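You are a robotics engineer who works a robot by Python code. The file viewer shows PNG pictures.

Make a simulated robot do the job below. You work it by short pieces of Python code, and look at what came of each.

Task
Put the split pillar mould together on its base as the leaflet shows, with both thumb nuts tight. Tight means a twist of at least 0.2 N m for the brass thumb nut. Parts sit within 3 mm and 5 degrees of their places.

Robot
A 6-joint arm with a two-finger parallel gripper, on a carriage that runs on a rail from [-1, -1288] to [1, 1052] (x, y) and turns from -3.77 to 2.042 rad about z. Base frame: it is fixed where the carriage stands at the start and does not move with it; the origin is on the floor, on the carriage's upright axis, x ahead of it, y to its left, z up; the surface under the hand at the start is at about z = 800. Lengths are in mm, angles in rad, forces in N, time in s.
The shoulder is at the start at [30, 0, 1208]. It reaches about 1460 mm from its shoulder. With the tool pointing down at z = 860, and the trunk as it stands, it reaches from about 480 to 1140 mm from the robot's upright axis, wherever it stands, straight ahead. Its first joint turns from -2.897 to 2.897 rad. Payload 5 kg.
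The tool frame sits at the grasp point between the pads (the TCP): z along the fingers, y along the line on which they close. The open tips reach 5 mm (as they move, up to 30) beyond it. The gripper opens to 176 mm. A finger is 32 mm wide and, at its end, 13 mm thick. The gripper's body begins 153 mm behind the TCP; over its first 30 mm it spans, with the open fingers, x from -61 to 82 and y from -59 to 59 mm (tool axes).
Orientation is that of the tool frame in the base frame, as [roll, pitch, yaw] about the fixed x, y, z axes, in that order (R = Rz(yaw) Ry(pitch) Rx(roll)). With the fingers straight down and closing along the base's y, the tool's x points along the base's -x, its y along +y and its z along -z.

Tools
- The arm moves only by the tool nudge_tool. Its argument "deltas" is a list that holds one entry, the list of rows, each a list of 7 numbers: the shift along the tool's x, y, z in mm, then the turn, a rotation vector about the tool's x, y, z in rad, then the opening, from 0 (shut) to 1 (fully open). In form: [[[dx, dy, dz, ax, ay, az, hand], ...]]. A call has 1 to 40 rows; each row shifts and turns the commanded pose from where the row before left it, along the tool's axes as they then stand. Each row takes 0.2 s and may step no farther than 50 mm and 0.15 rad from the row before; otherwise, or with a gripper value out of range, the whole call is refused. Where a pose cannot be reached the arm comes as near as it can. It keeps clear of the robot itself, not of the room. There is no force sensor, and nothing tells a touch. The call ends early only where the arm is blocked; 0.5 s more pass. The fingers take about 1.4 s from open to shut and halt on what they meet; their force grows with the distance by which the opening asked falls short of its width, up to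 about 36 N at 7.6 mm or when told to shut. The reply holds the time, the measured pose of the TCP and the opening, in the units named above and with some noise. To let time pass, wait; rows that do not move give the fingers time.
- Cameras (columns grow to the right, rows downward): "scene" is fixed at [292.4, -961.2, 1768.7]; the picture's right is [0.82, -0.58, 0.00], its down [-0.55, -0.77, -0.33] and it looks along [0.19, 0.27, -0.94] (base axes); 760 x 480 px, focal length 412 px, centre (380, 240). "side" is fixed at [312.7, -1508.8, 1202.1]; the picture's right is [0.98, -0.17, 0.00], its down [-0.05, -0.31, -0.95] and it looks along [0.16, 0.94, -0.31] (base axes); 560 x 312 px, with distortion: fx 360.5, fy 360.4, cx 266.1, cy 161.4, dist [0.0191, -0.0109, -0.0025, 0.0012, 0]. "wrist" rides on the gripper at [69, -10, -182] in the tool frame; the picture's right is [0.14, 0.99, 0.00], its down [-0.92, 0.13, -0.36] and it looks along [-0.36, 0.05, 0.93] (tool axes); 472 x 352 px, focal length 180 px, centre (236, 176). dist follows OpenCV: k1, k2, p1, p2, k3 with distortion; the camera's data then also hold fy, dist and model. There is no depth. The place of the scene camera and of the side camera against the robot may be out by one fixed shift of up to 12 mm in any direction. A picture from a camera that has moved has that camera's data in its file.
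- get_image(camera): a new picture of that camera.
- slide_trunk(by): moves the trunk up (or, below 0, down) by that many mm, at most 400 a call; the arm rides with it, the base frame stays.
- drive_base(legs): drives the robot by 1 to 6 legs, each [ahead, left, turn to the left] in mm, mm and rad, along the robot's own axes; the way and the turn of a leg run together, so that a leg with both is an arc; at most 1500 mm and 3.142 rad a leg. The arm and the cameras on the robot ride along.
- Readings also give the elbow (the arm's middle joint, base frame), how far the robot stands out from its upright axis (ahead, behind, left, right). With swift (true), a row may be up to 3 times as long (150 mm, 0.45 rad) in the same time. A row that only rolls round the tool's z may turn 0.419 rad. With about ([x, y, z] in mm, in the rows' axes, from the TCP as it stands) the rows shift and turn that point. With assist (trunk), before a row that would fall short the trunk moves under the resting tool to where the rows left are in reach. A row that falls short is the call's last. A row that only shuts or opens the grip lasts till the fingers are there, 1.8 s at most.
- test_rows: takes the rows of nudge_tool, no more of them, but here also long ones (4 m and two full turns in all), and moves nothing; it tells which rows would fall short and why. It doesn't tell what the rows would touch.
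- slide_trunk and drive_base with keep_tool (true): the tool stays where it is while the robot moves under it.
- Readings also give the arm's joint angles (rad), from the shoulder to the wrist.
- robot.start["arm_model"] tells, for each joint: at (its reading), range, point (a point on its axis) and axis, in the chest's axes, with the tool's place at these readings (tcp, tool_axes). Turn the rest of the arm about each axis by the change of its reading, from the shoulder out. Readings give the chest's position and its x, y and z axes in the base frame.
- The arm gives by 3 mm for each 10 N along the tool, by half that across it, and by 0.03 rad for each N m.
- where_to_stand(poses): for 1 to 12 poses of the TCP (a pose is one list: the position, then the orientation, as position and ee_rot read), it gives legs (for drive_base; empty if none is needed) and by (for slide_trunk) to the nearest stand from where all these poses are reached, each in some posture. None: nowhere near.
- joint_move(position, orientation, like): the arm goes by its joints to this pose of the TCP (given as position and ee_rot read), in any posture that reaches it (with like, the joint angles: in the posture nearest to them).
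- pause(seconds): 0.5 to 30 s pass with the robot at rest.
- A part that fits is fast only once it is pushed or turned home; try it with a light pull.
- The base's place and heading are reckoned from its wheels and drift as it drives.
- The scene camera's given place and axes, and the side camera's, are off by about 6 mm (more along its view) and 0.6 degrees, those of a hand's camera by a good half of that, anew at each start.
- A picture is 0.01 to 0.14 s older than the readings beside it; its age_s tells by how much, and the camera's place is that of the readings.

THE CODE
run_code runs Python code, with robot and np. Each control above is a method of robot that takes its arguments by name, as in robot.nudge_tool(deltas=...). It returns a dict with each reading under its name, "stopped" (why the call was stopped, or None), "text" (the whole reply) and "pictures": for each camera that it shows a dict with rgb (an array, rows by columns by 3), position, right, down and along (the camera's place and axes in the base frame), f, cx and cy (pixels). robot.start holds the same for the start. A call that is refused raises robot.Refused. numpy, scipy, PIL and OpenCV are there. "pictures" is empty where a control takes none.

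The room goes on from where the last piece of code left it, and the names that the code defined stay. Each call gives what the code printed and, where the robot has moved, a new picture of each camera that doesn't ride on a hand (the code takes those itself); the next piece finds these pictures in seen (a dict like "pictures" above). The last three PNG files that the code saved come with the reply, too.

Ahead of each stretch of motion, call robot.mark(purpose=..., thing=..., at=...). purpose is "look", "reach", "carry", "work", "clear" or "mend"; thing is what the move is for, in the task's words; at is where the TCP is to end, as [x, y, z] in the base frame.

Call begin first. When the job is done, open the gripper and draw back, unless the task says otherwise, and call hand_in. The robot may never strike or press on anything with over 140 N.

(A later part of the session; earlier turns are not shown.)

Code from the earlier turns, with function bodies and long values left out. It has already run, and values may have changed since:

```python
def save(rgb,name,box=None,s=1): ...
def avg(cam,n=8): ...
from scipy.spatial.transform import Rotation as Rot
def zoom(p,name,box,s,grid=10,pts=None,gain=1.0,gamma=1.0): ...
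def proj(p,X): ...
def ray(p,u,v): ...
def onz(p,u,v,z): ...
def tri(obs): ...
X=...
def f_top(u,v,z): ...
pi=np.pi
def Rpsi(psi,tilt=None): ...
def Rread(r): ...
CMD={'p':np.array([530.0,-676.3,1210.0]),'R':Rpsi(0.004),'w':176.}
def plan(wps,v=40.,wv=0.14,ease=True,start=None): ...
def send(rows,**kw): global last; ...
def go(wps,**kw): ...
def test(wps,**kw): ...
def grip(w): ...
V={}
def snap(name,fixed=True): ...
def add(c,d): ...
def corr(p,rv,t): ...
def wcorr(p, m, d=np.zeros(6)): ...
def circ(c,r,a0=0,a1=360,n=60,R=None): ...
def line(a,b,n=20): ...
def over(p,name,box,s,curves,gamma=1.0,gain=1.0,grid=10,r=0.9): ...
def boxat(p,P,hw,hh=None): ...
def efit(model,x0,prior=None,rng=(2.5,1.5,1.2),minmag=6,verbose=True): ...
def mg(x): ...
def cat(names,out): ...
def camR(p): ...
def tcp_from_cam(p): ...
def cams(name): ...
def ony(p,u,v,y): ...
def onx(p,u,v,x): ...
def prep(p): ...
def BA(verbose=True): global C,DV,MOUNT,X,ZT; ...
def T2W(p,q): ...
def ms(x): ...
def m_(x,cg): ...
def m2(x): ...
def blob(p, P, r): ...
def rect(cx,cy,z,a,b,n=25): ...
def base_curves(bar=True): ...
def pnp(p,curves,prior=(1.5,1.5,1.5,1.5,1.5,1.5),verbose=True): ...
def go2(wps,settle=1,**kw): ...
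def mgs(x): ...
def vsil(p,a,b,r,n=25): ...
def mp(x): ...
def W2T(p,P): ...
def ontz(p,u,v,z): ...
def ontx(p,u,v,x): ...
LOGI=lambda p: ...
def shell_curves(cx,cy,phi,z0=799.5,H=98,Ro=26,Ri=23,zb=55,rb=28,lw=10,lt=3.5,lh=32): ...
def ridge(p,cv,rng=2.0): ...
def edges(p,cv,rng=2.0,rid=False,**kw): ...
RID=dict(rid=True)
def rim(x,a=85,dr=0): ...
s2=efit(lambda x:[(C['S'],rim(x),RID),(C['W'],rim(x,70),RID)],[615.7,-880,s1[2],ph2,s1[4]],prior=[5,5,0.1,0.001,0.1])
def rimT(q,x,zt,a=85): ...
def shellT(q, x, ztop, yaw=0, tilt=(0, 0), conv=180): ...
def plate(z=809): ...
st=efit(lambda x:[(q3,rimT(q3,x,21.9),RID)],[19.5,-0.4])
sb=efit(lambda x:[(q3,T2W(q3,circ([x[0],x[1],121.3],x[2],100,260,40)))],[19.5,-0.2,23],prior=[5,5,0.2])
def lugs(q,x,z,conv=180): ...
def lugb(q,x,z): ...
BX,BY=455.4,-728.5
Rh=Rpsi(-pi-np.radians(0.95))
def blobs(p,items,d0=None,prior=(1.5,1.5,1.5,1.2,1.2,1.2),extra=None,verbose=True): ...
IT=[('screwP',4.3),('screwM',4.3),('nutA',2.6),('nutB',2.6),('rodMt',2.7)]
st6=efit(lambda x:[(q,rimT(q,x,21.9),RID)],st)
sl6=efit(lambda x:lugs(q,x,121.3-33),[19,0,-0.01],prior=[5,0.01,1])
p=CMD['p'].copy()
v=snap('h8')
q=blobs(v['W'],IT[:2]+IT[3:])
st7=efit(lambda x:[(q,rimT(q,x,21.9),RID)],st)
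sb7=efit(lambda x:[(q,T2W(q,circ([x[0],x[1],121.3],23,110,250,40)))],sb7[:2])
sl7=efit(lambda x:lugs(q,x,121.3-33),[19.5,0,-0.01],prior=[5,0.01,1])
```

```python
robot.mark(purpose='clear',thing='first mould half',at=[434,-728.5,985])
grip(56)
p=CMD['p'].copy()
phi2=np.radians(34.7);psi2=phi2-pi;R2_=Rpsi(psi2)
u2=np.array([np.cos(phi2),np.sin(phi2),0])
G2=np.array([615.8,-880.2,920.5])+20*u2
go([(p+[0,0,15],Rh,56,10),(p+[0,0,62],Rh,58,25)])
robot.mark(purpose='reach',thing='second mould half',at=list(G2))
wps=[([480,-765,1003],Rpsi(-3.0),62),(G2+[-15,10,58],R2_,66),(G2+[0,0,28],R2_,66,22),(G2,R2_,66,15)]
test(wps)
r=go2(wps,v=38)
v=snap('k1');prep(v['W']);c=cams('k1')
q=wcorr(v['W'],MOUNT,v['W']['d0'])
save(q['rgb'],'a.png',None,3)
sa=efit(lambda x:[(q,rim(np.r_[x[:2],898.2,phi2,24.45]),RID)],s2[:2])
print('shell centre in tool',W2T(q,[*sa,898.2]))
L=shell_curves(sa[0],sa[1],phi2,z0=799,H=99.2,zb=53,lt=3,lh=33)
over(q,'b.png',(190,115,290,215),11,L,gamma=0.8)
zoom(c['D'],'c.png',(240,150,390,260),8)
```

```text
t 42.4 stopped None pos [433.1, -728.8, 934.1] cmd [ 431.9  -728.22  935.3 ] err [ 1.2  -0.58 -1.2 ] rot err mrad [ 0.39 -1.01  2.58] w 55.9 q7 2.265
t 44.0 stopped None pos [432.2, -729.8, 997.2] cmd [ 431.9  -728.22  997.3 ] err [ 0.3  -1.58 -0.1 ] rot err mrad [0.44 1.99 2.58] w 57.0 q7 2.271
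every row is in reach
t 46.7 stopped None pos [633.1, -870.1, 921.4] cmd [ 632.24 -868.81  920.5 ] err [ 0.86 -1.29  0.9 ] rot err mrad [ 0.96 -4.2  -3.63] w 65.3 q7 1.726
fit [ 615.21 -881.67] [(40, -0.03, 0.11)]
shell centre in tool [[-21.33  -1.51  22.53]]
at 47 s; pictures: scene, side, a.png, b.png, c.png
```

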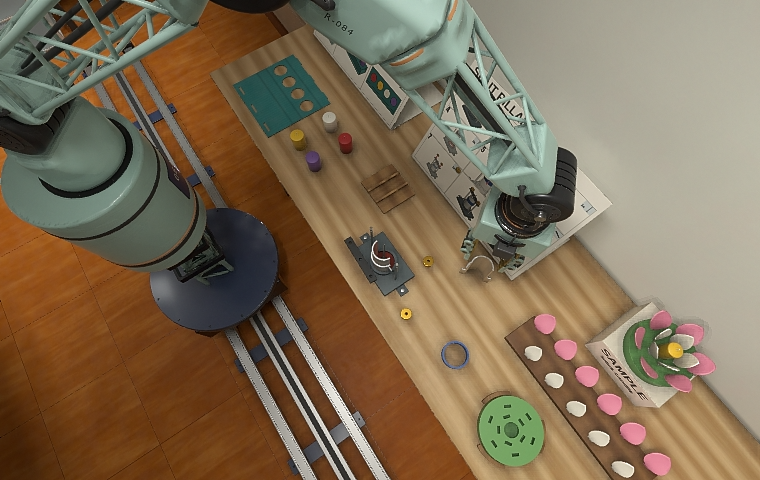

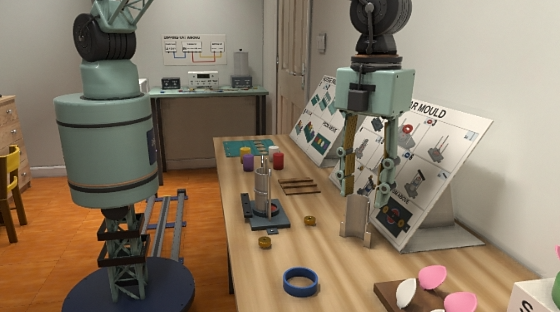

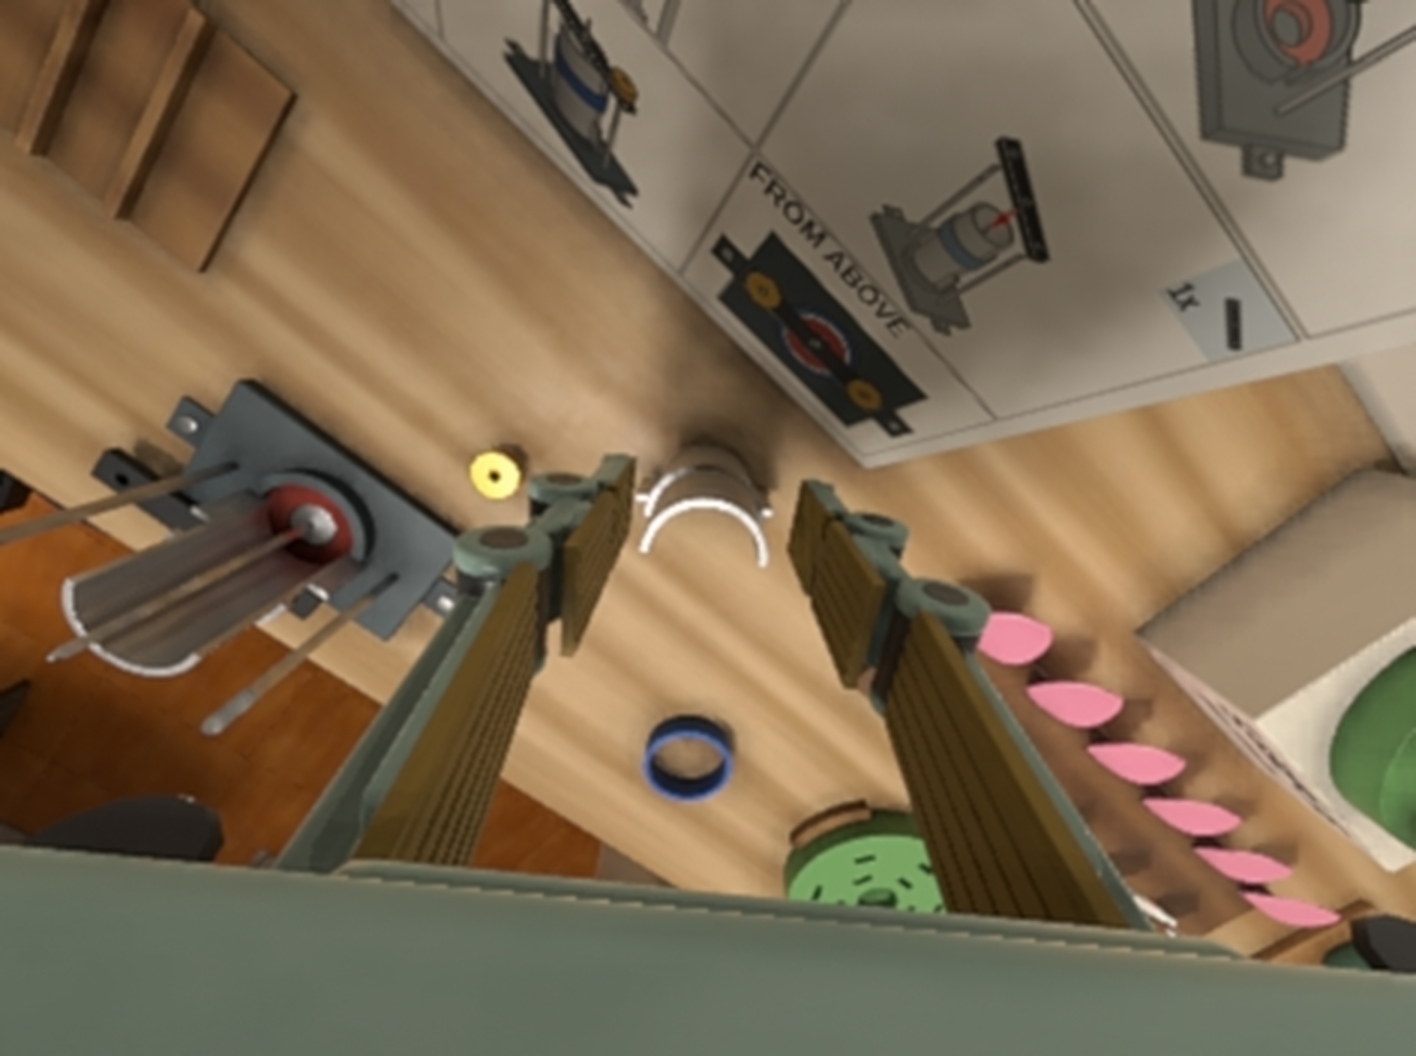

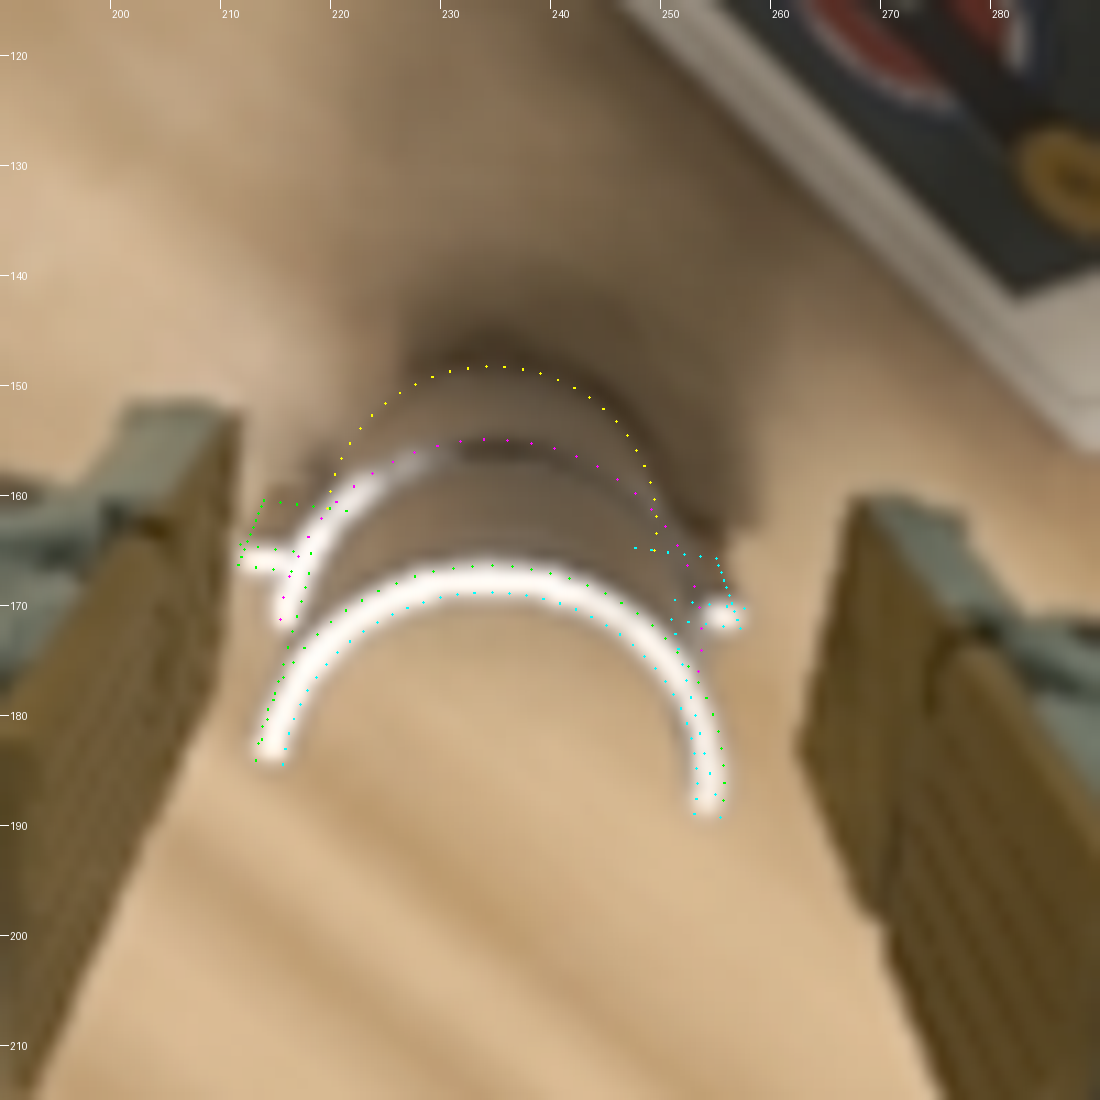

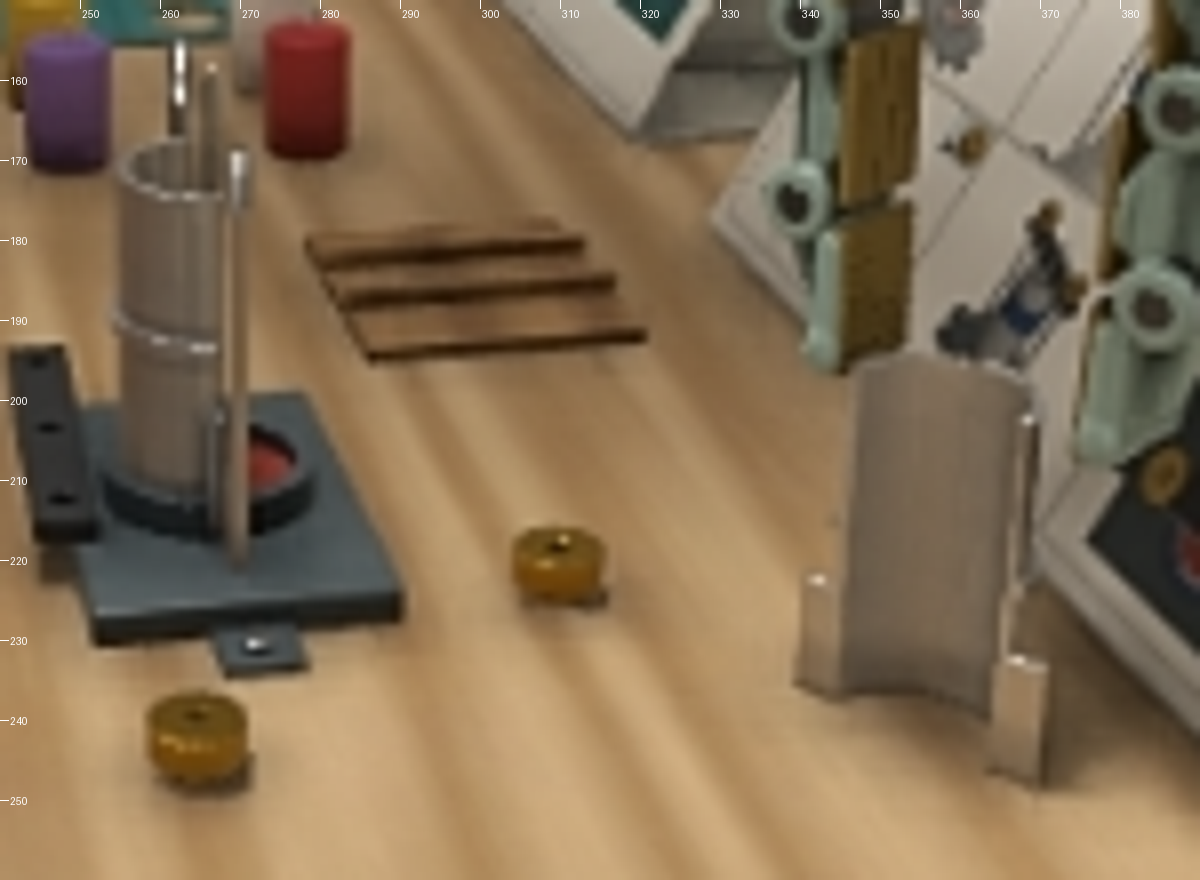

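```python
def lugs2(q,x,z,ys=((30,35),(-30,-35))):
    R=Rot.from_euler('z',x[2]).as_matrix()
    return [(q,T2W(q,line([2.2,a,0],[2.2,b,0],10)@R.T+[x[0],x[1],z]),RID) for a,b in ys]
slk=efit(lambda x:lugs2(q,x,22.5+99.2-33),[-21.3,-1.5,0],prior=[5,0.01,1]);print('yaw in hand',np.degrees(slk[2]))
p=CMD['p']+CMD['R']@[-1.9,-1.3,1.2]
go([(p,R2_,57)])
grip(46)
robot.mark(purpose='carry',thing='second mould half',at=list(p+[-10,10,60]))
r=go2([(p+[0,0,30],R2_,46,20),(p+[-10,10,60],R2_,46,30)])
v=snap('k2');prep(v['W']);c=cams('k2');q=wcorr(v['W'],MOUNT,v['W']['d0'])
def rimT0(q,x,zt,a=85): return T2W(q,circ([x[0],x[1],zt],24.45,-a,a,40))
st=efit(lambda x:[(q,rimT0(q,x,21.5),RID)],[-19.5,-0.2])
sb=efit(lambda x:[(q,T2W(q,circ([x[0],x[1],120.7],26,-60,60,40)))],st)
L=shellT(q,st,21.5,conv=0)
over(q,'a.png',(190,115,290,215),11,L,gamma=0.8)
over(c['D'],'b.png',(325,150,395,235),13,L)
```

```text
fit [-22.67  -1.5   -0.01] [(10, 0.02, 0.09), (10, 0.0, 0.08)]
yaw in hand -0.47953819663459557
t 47.3 stopped None pos [630.9, -870.0, 919.1] cmd [ 629.94 -868.83  919.3 ] err [ 0.96 -1.17 -0.2 ] rot err mrad [ 0.96 -4.2  -3.63] w 57.3 q7 1.723
t 48.1 stopped None pos [630.9, -870.0, 919.2] cmd [ 629.94 -868.83  919.3 ] err [ 0.96 -1.17 -0.1 ] rot err mrad [ 0.96 -4.2  -3.63] w 50.8 q7 1.723
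t 49.5 stopped None pos [621.1, -860.2, 977.6] cmd [ 619.94 -858.83  979.3 ] err [ 1.16 -1.37 -1.7 ] rot err mrad [ 3.53  1.22 -3.63] w 50.8 q7 1.726
fit [-18.56  -0.17] [(40, 0.01, 0.08)]
fit [-19.57  -0.33] [(40, 0.02, 0.14)]
at 49 s; pictures: scene, side, a.png, b.png
```

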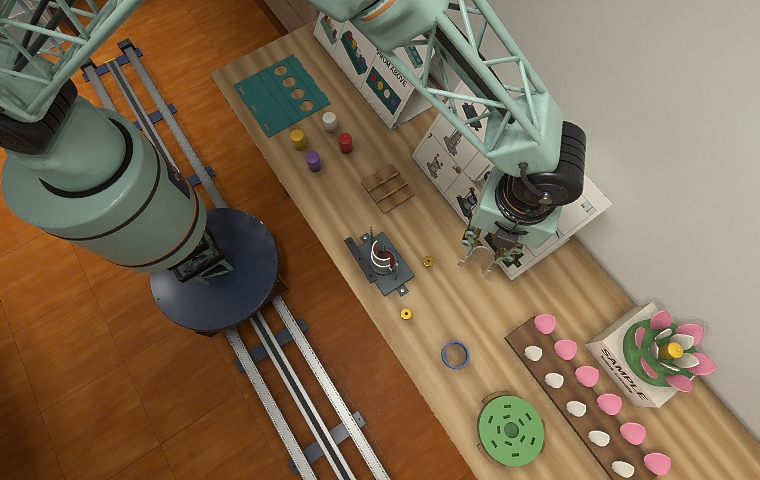

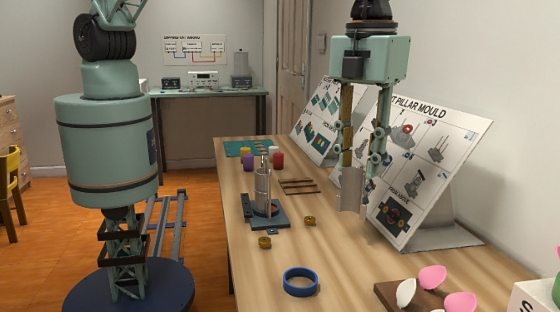

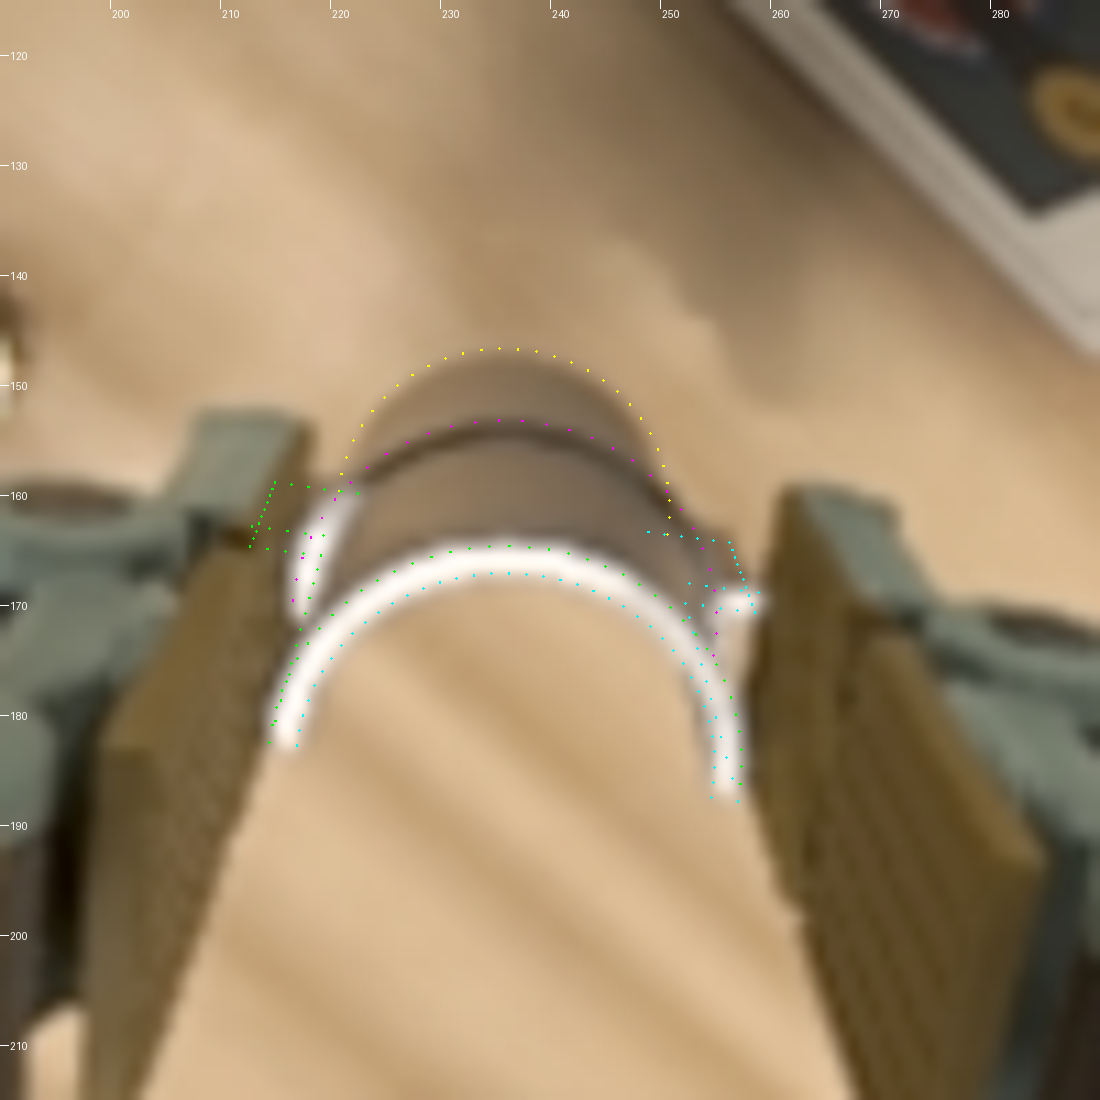

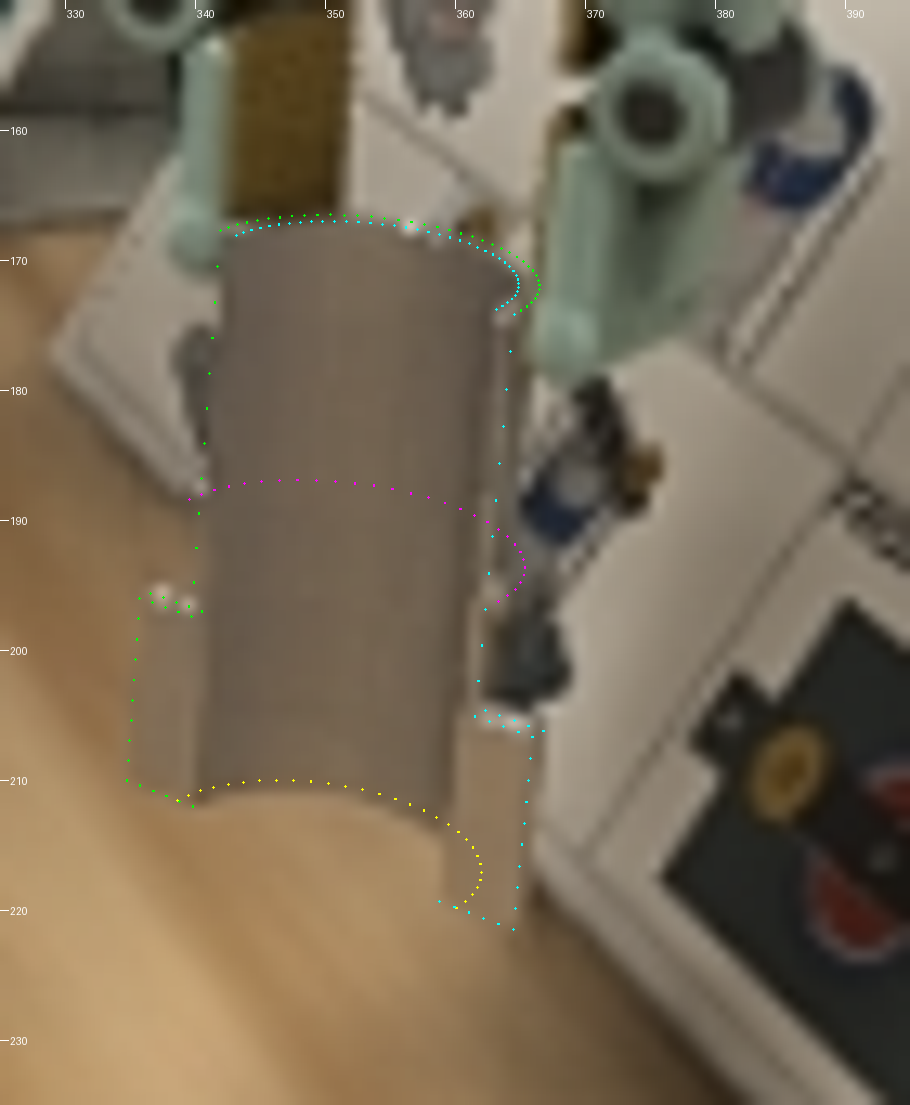

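```python
Rk=Rpsi(-pi-np.radians(0.75))
wps=[([580,-825,1050],Rpsi(-2.7),46),([510,-755,1075],Rpsi(-3.05),46),([484,-728.2,1060],Rk,46,25),([480,-728.2,985],Rk,46,25),([477.5,-728.2,948.5],Rk,46,12)]
test(wps)
robot.mark(purpose='carry',thing='second mould half',at=[477.5,-728.2,948.5])
r=go2(wps,v=38)
v=snap('k3');prep(v['W']);c=cams('k3');q=wcorr(v['W'],MOUNT,v['W']['d0'])
st=efit(lambda x:[(q,rimT0(q,x,21.5),RID)],[-19,-0.2])
L=shellT(q,st,21.5,conv=0)
over(q,'a.png',(165,85,325,225),8,plate(808.5)+[circ(X[k],3,n=12) for k in ['screwP','screwM','nutA','nutB','rodMt','rodPt']],gamma=0.7)
over(c['D'],'b.png',(235,140,295,230),12,L)
```

```text
every row is in reach
t 52.6 stopped None pos [479.6, -730.1, 947.2] cmd [ 477.5 -728.2  948.5] err [ 2.1 -1.9 -1.3] rot err mrad [ 0.56 -2.01 -2.91] w 50.8 q7 2.323
fit [-18.55  -0.13] [(40, 0.02, 0.09)]
at 53 s; pictures: scene, side, a.png, b.png
```

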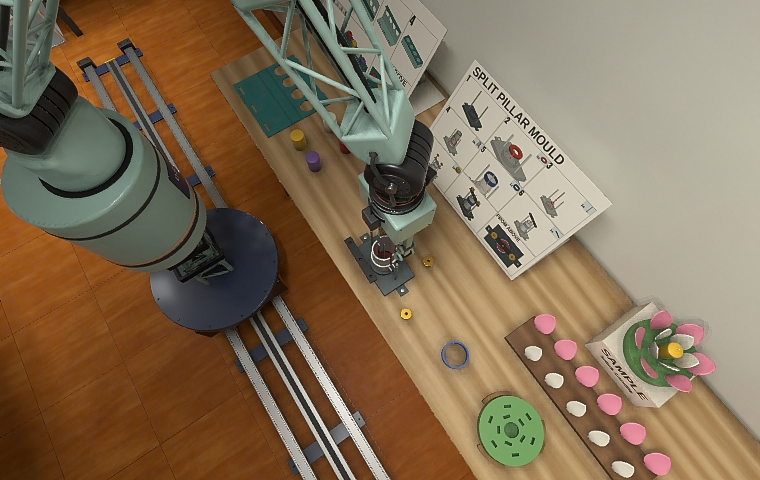

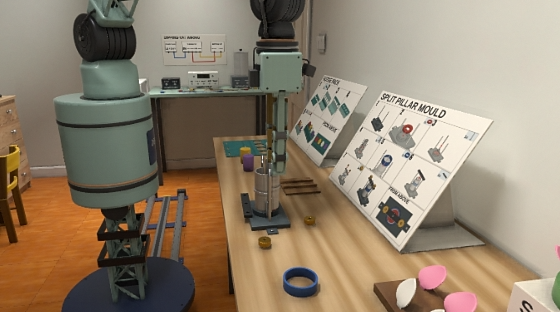

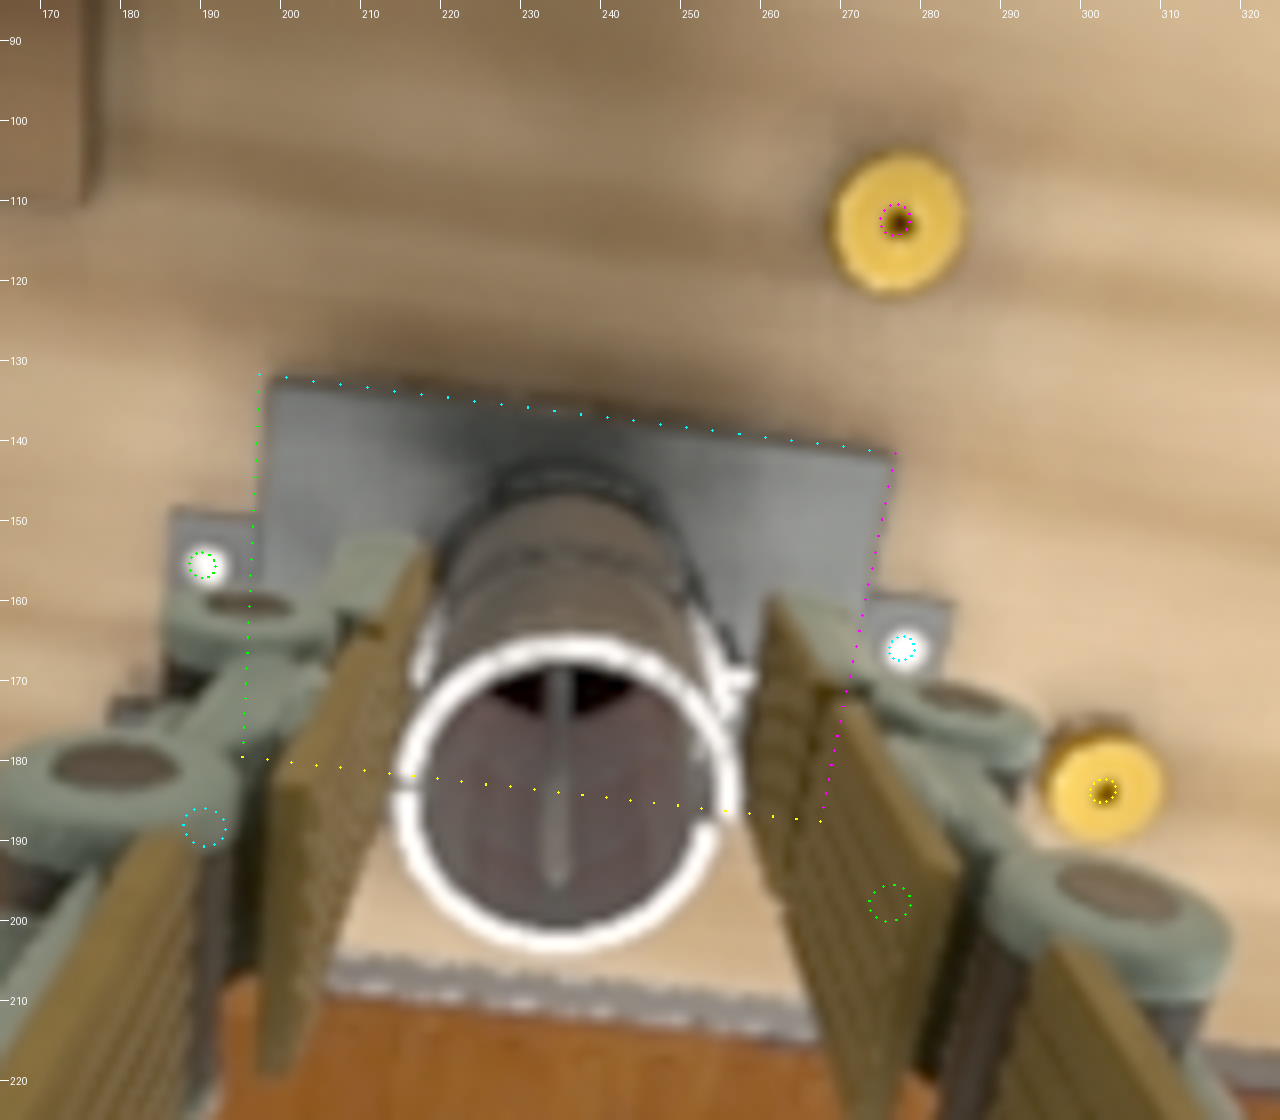

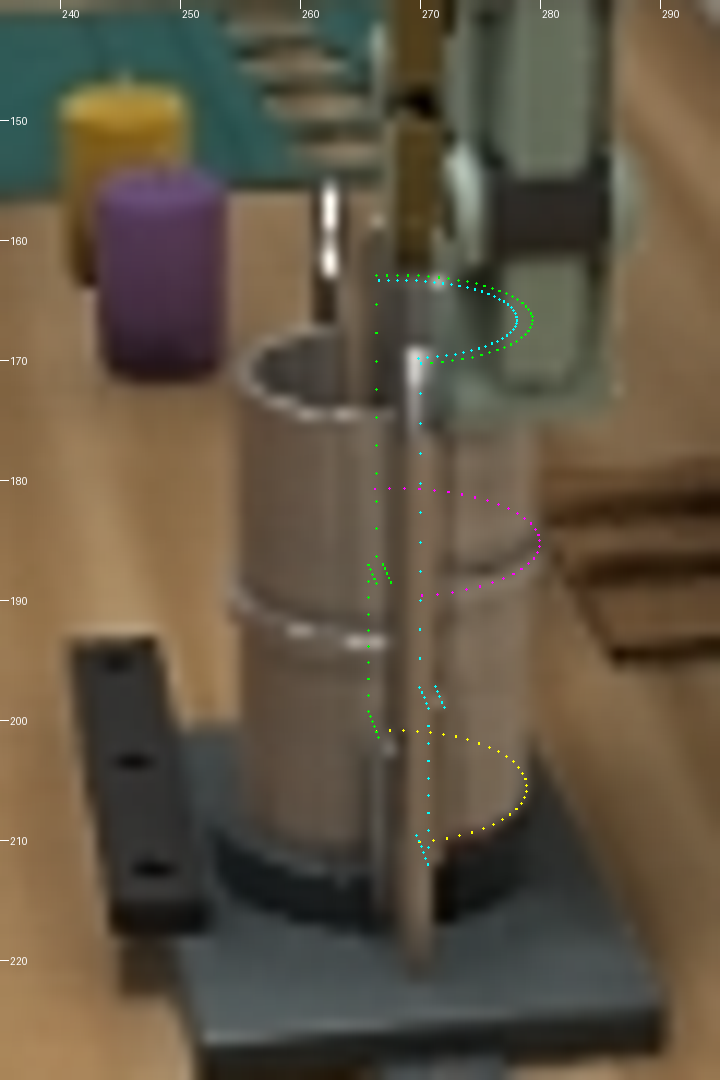

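```python
def measure2(name):
    v=V[name];q=blobs(v['W'],IT[:4])
    st=efit(lambda x:[(q,rimT0(q,x,21.5,65),RID)],[-18.6,-0.15],verbose=False)
    f=efit(lambda x:[(q,circ([x[0],x[1],913.5],24.45,115,245,40),RID)],[454.5,-728.8],verbose=False)
    sb=efit(lambda x:[(q,T2W(q,circ([x[0],x[1],120.7],26,-50,50,40)))],[-19.2,-0.3],prior=[2,2],verbose=False)
    print('in hand',st,sb,'second top',T2W(q,[*st,21.5]),'bottom',T2W(q,[st[0]-0.65,st[1]-0.1,120.7]),'first top',f,'yaw',np.degrees(np.arctan2(q['R'][1,0],q['R'][0,0]))+0.48)
    return q,T2W(q,[st[0]-0.65,st[1]-0.1,120.7])[0],f
q,b,f=measure2('k3')
d=np.array([455.5,-728.65])-b[:2];print('shift',d)
p=CMD['p']+[d[0],d[1],0]
robot.mark(purpose='carry',thing='second mould half',at=[p[0],p[1],935])
r=go2([(p+[0,0,-1.5],Rk,46,2.5)],ease=False)
v=snap('k4');prep(v['W']);c=cams('k4')
q,b,f=measure2('k4')
over(q,'a.png',(195,130,285,215),12,[circ([BX,BY,822],26.8),circ([BX,BY,822],32.4)],gamma=0.7)
```

```text
res px [ 0.    0.09 -0.06  0.07  0.   -0.12  0.01 -0.06] 
 tcp [ 479.26 -729.63  946.87] cmd [ 477.5 -728.2  948.5] rot mrad [ 1.11 -0.79 -1.92]
in hand [-18.54  -0.14] [-19.27  -0.22] second top [[ 460.74 -729.18  925.36]] bottom [[ 460.17 -728.96  826.16]] first top [ 453.73 -728.51] yaw -0.38027786661721485
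shift [-4.67  0.31]
t 53.5 stopped None pos [475.1, -728.3, 946.1] cmd [ 472.83 -727.89  947.  ] err [ 2.27 -0.41 -0.9 ] rot err mrad [-1.62 -1.98 -2.91] w 50.8 q7 2.321
res px [ 0.07  0.16 -0.13 -0.05 -0.02 -0.09  0.06  0.02] 
 tcp [ 474.28 -728.86  945.78] cmd [ 472.83 -727.89  947.  ] rot mrad [-0.95 -0.59 -2.28]
in hand [-18.55  -0.15] [-19.14   1.01] second top [[ 455.75 -728.44  924.27]] bottom [[ 455.16 -728.43  825.07]] first top [ 453.89 -728.39] yaw -0.4005965485140036
at 54 s; pictures: scene, side, a.png
```

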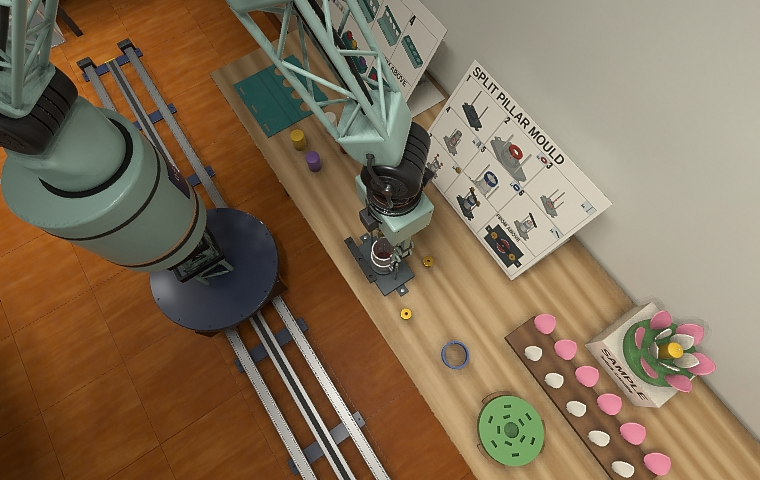

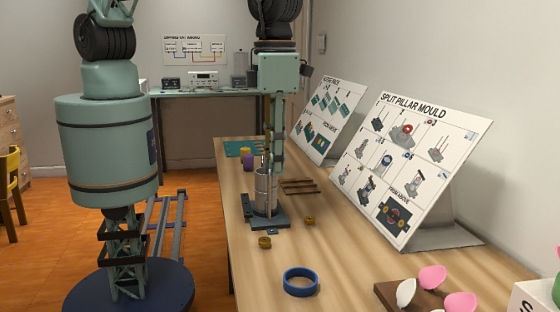

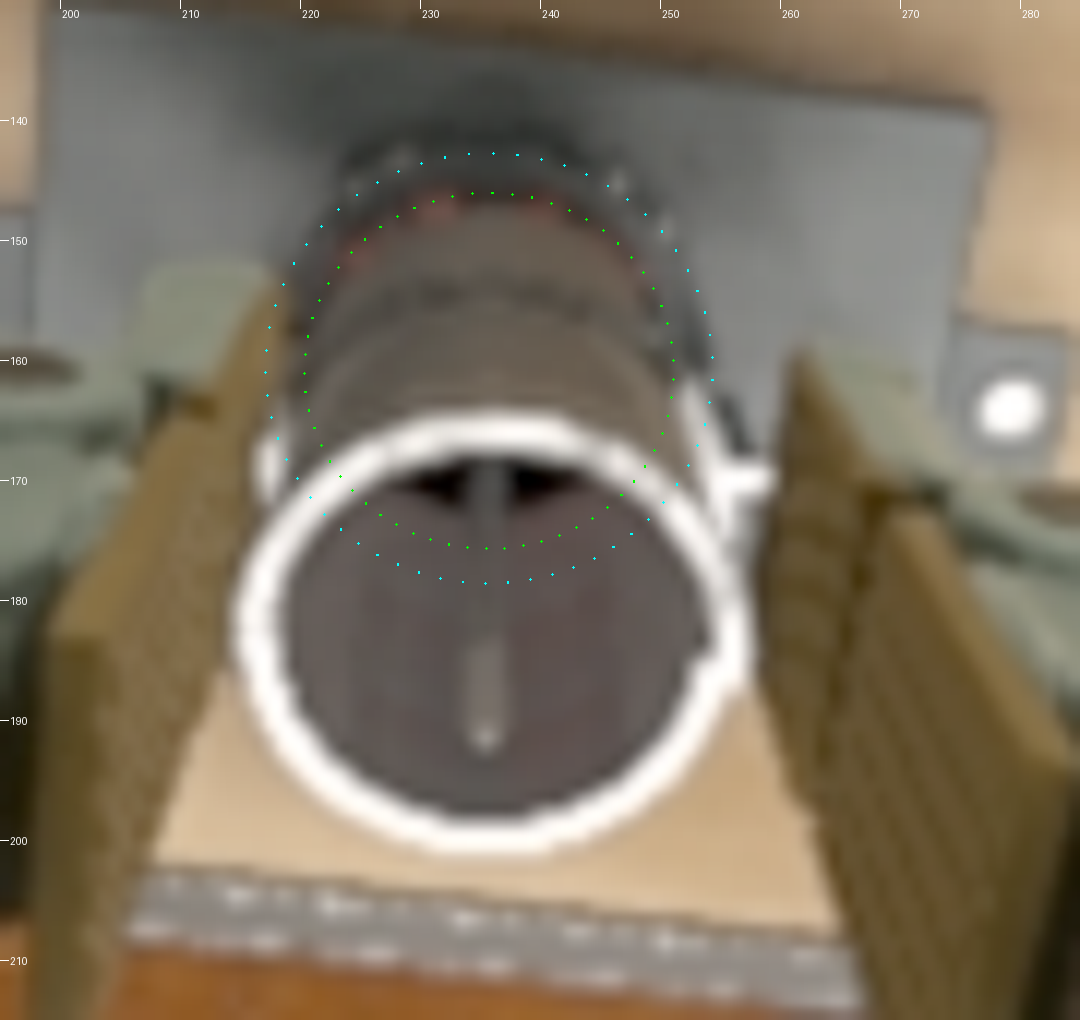

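```python
p=CMD['p'].copy()
r=go2([([p[0],p[1]-0.1,935.4],Rk,46,3.5)])
v=snap('k5');prep(v['W']);c=cams('k5')
q,b,f=measure2('k5')
over(q,'a.png',(195,130,285,215),12,[],gamma=0.7)
zoom(c['D'],'b.png',(235,140,295,230),12)
```

```text
t 54.9 stopped None pos [472.9, -727.2, 937.9] cmd [ 472.83 -727.99  935.4 ] err [0.07 0.79 2.5 ] rot err mrad [-2.58  1.04 -4.91] w 50.8 q7 2.332
res px [ 0.06  0.05 -0.24 -0.07  0.01 -0.03  0.09  0.02] 
 tcp [ 474.21 -727.8   936.89] cmd [ 472.83 -727.99  935.4 ] rot mrad [-2.35  0.94 -3.32]
in hand [-18.81  -0.16] [-21.23   0.81] second top [[ 455.39 -727.38  915.41]] bottom [[ 454.65 -727.5   816.21]] first top [ 453.63 -728.47] yaw -0.4601524027941658
at 55 s; pictures: scene, side, a.png, b.png
```

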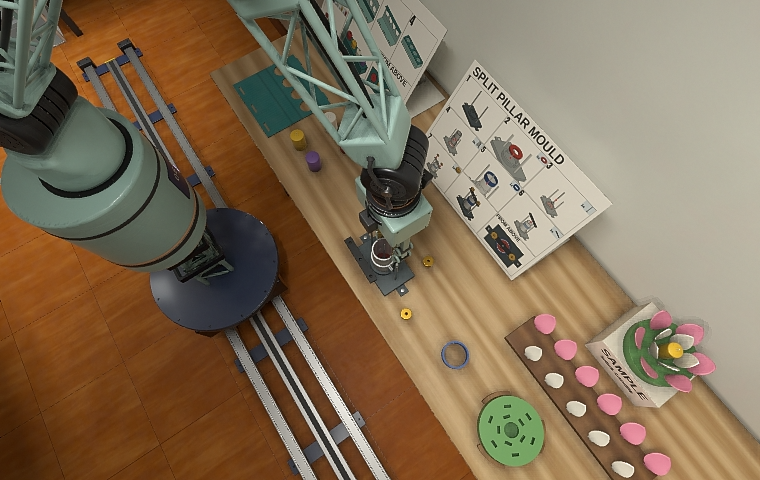

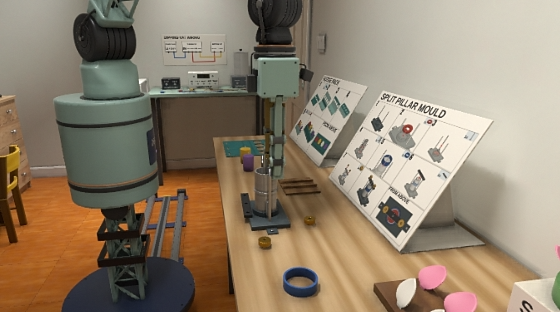

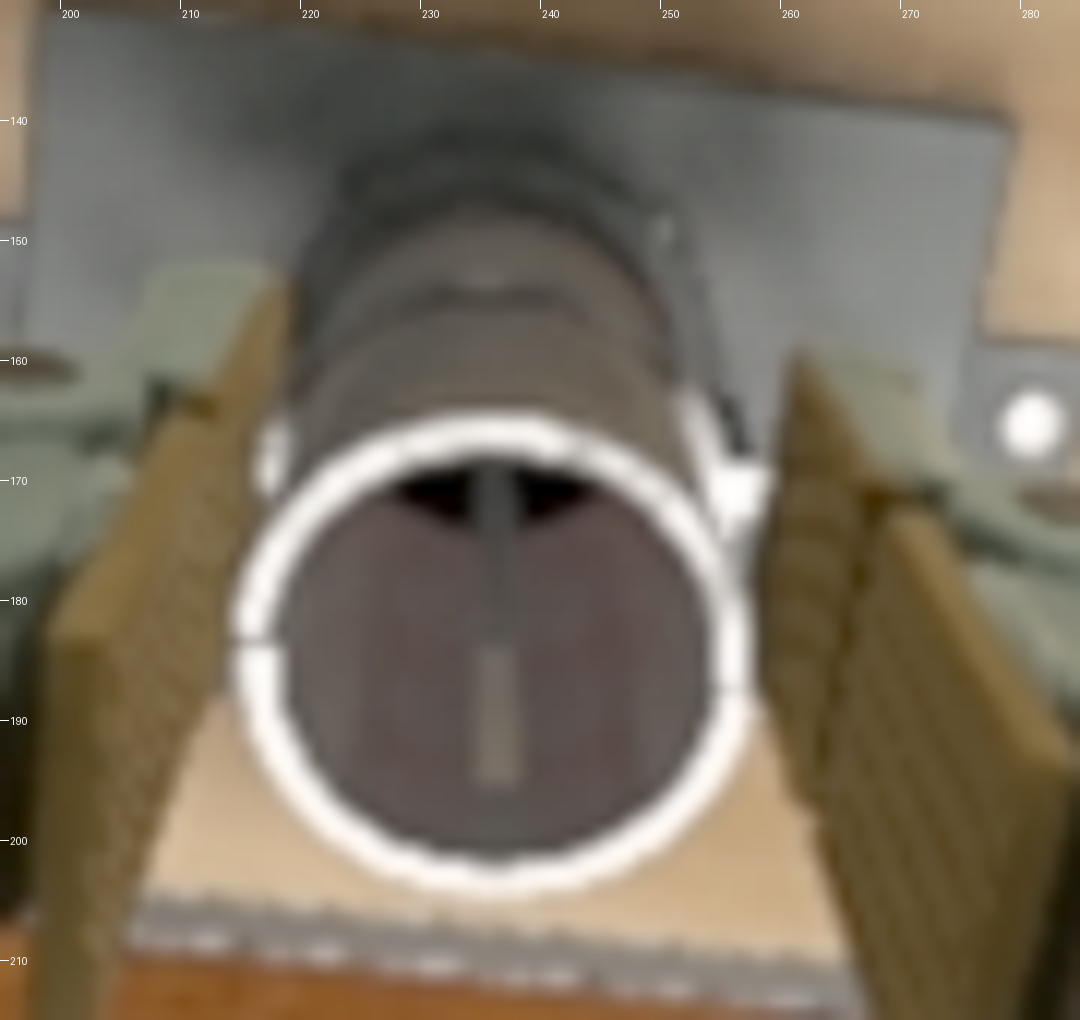

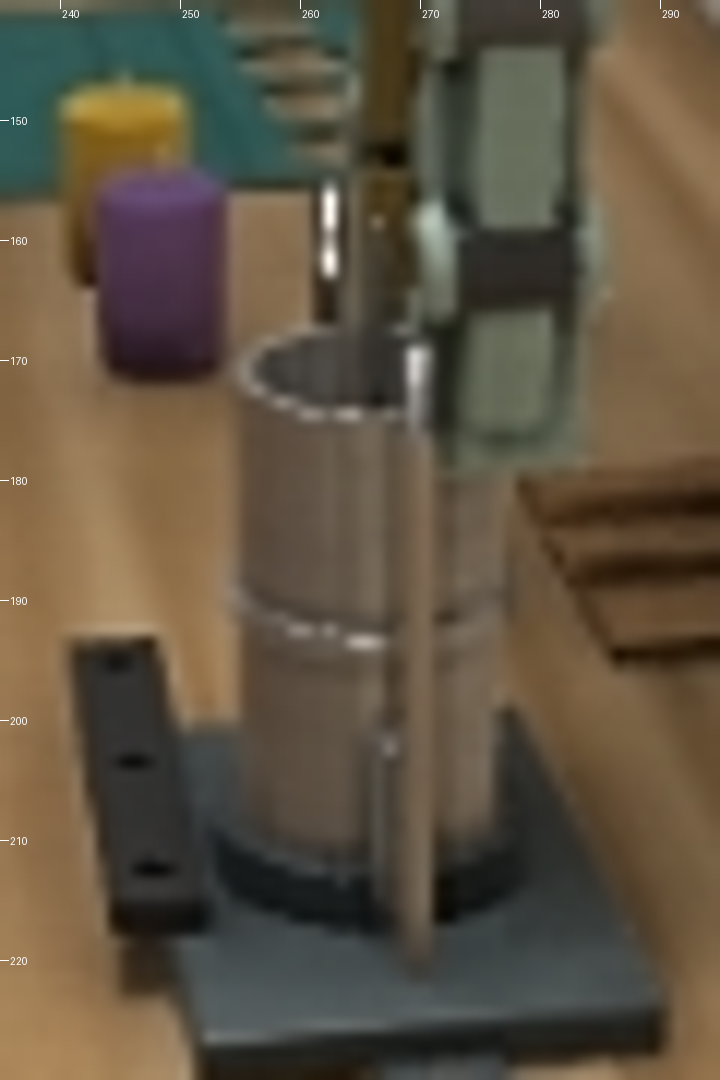

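```python
robot.mark(purpose='clear',thing='second mould half',at=[474,-728.5,990])
p=CMD['p']+[0,-0.7,0.6]
go([(p,Rk,46)])
grip(56)
r=go2([(p+[1,0,15],Rk,56,10),(p+[1,0,55],Rk,60,25)])
v=snap('k6');prep(v['W']);c=cams('k6')
q=blobs(v['W'],IT[:4])
def halves(views,z=913.5):
    a=efit(lambda x:[(q,circ(x,24.45,105,255,40),RID) for q in views],[454,-728.6,z],prior=[5,5,0.01 if len(views)==1 else 3])
    b=efit(lambda x:[(q,circ(x,24.45,-75,75,40),RID) for q in views],[455.4,-728,z],prior=[5,5,0.01 if len(views)==1 else 3])
    return a,b
halves([q])
over(q,'a.png',(175,110,305,215),9,[],gamma=0.7)
over(c['D'],'b.png',(235,140,295,230),12,[circ([BX,BY,913.5],24.45)])
```

```text
t 55.6 stopped None pos [473.7, -728.6, 935.6] cmd [ 472.83 -728.69  936.  ] err [ 0.87  0.09 -0.4 ] rot err mrad [ 3.62  1.95 -2.91] w 50.8 q7 2.32
t 56.3 stopped None pos [473.1, -729.0, 935.8] cmd [ 472.83 -728.69  936.  ] err [ 0.27 -0.31 -0.2 ] rot err mrad [ 4.65  3.93 -2.92] w 56.0 q7 2.321
t 57.8 stopped None pos [475.7, -730.7, 989.3] cmd [ 473.83 -728.69  991.  ] err [ 1.87 -2.01 -1.7 ] rot err mrad [ 3.62  1.95 -2.91] w 59.8 q7 2.321
res px [-0.09 -0.02  0.12  0.25  0.03  0.01 -0.1  -0.5 ] 
 tcp [ 475.89 -730.02  989.22] cmd [ 473.83 -728.69  991.  ] rot mrad [ 3.15  1.05 -2.22]
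fit [ 454.11 -728.56  913.5 ] [(40, -0.01, 0.09)]
fit [ 454.1  -727.87  913.5 ] [(40, 0.01, 0.09)]
at 58 s; pictures: scene, side, a.png, b.png
```

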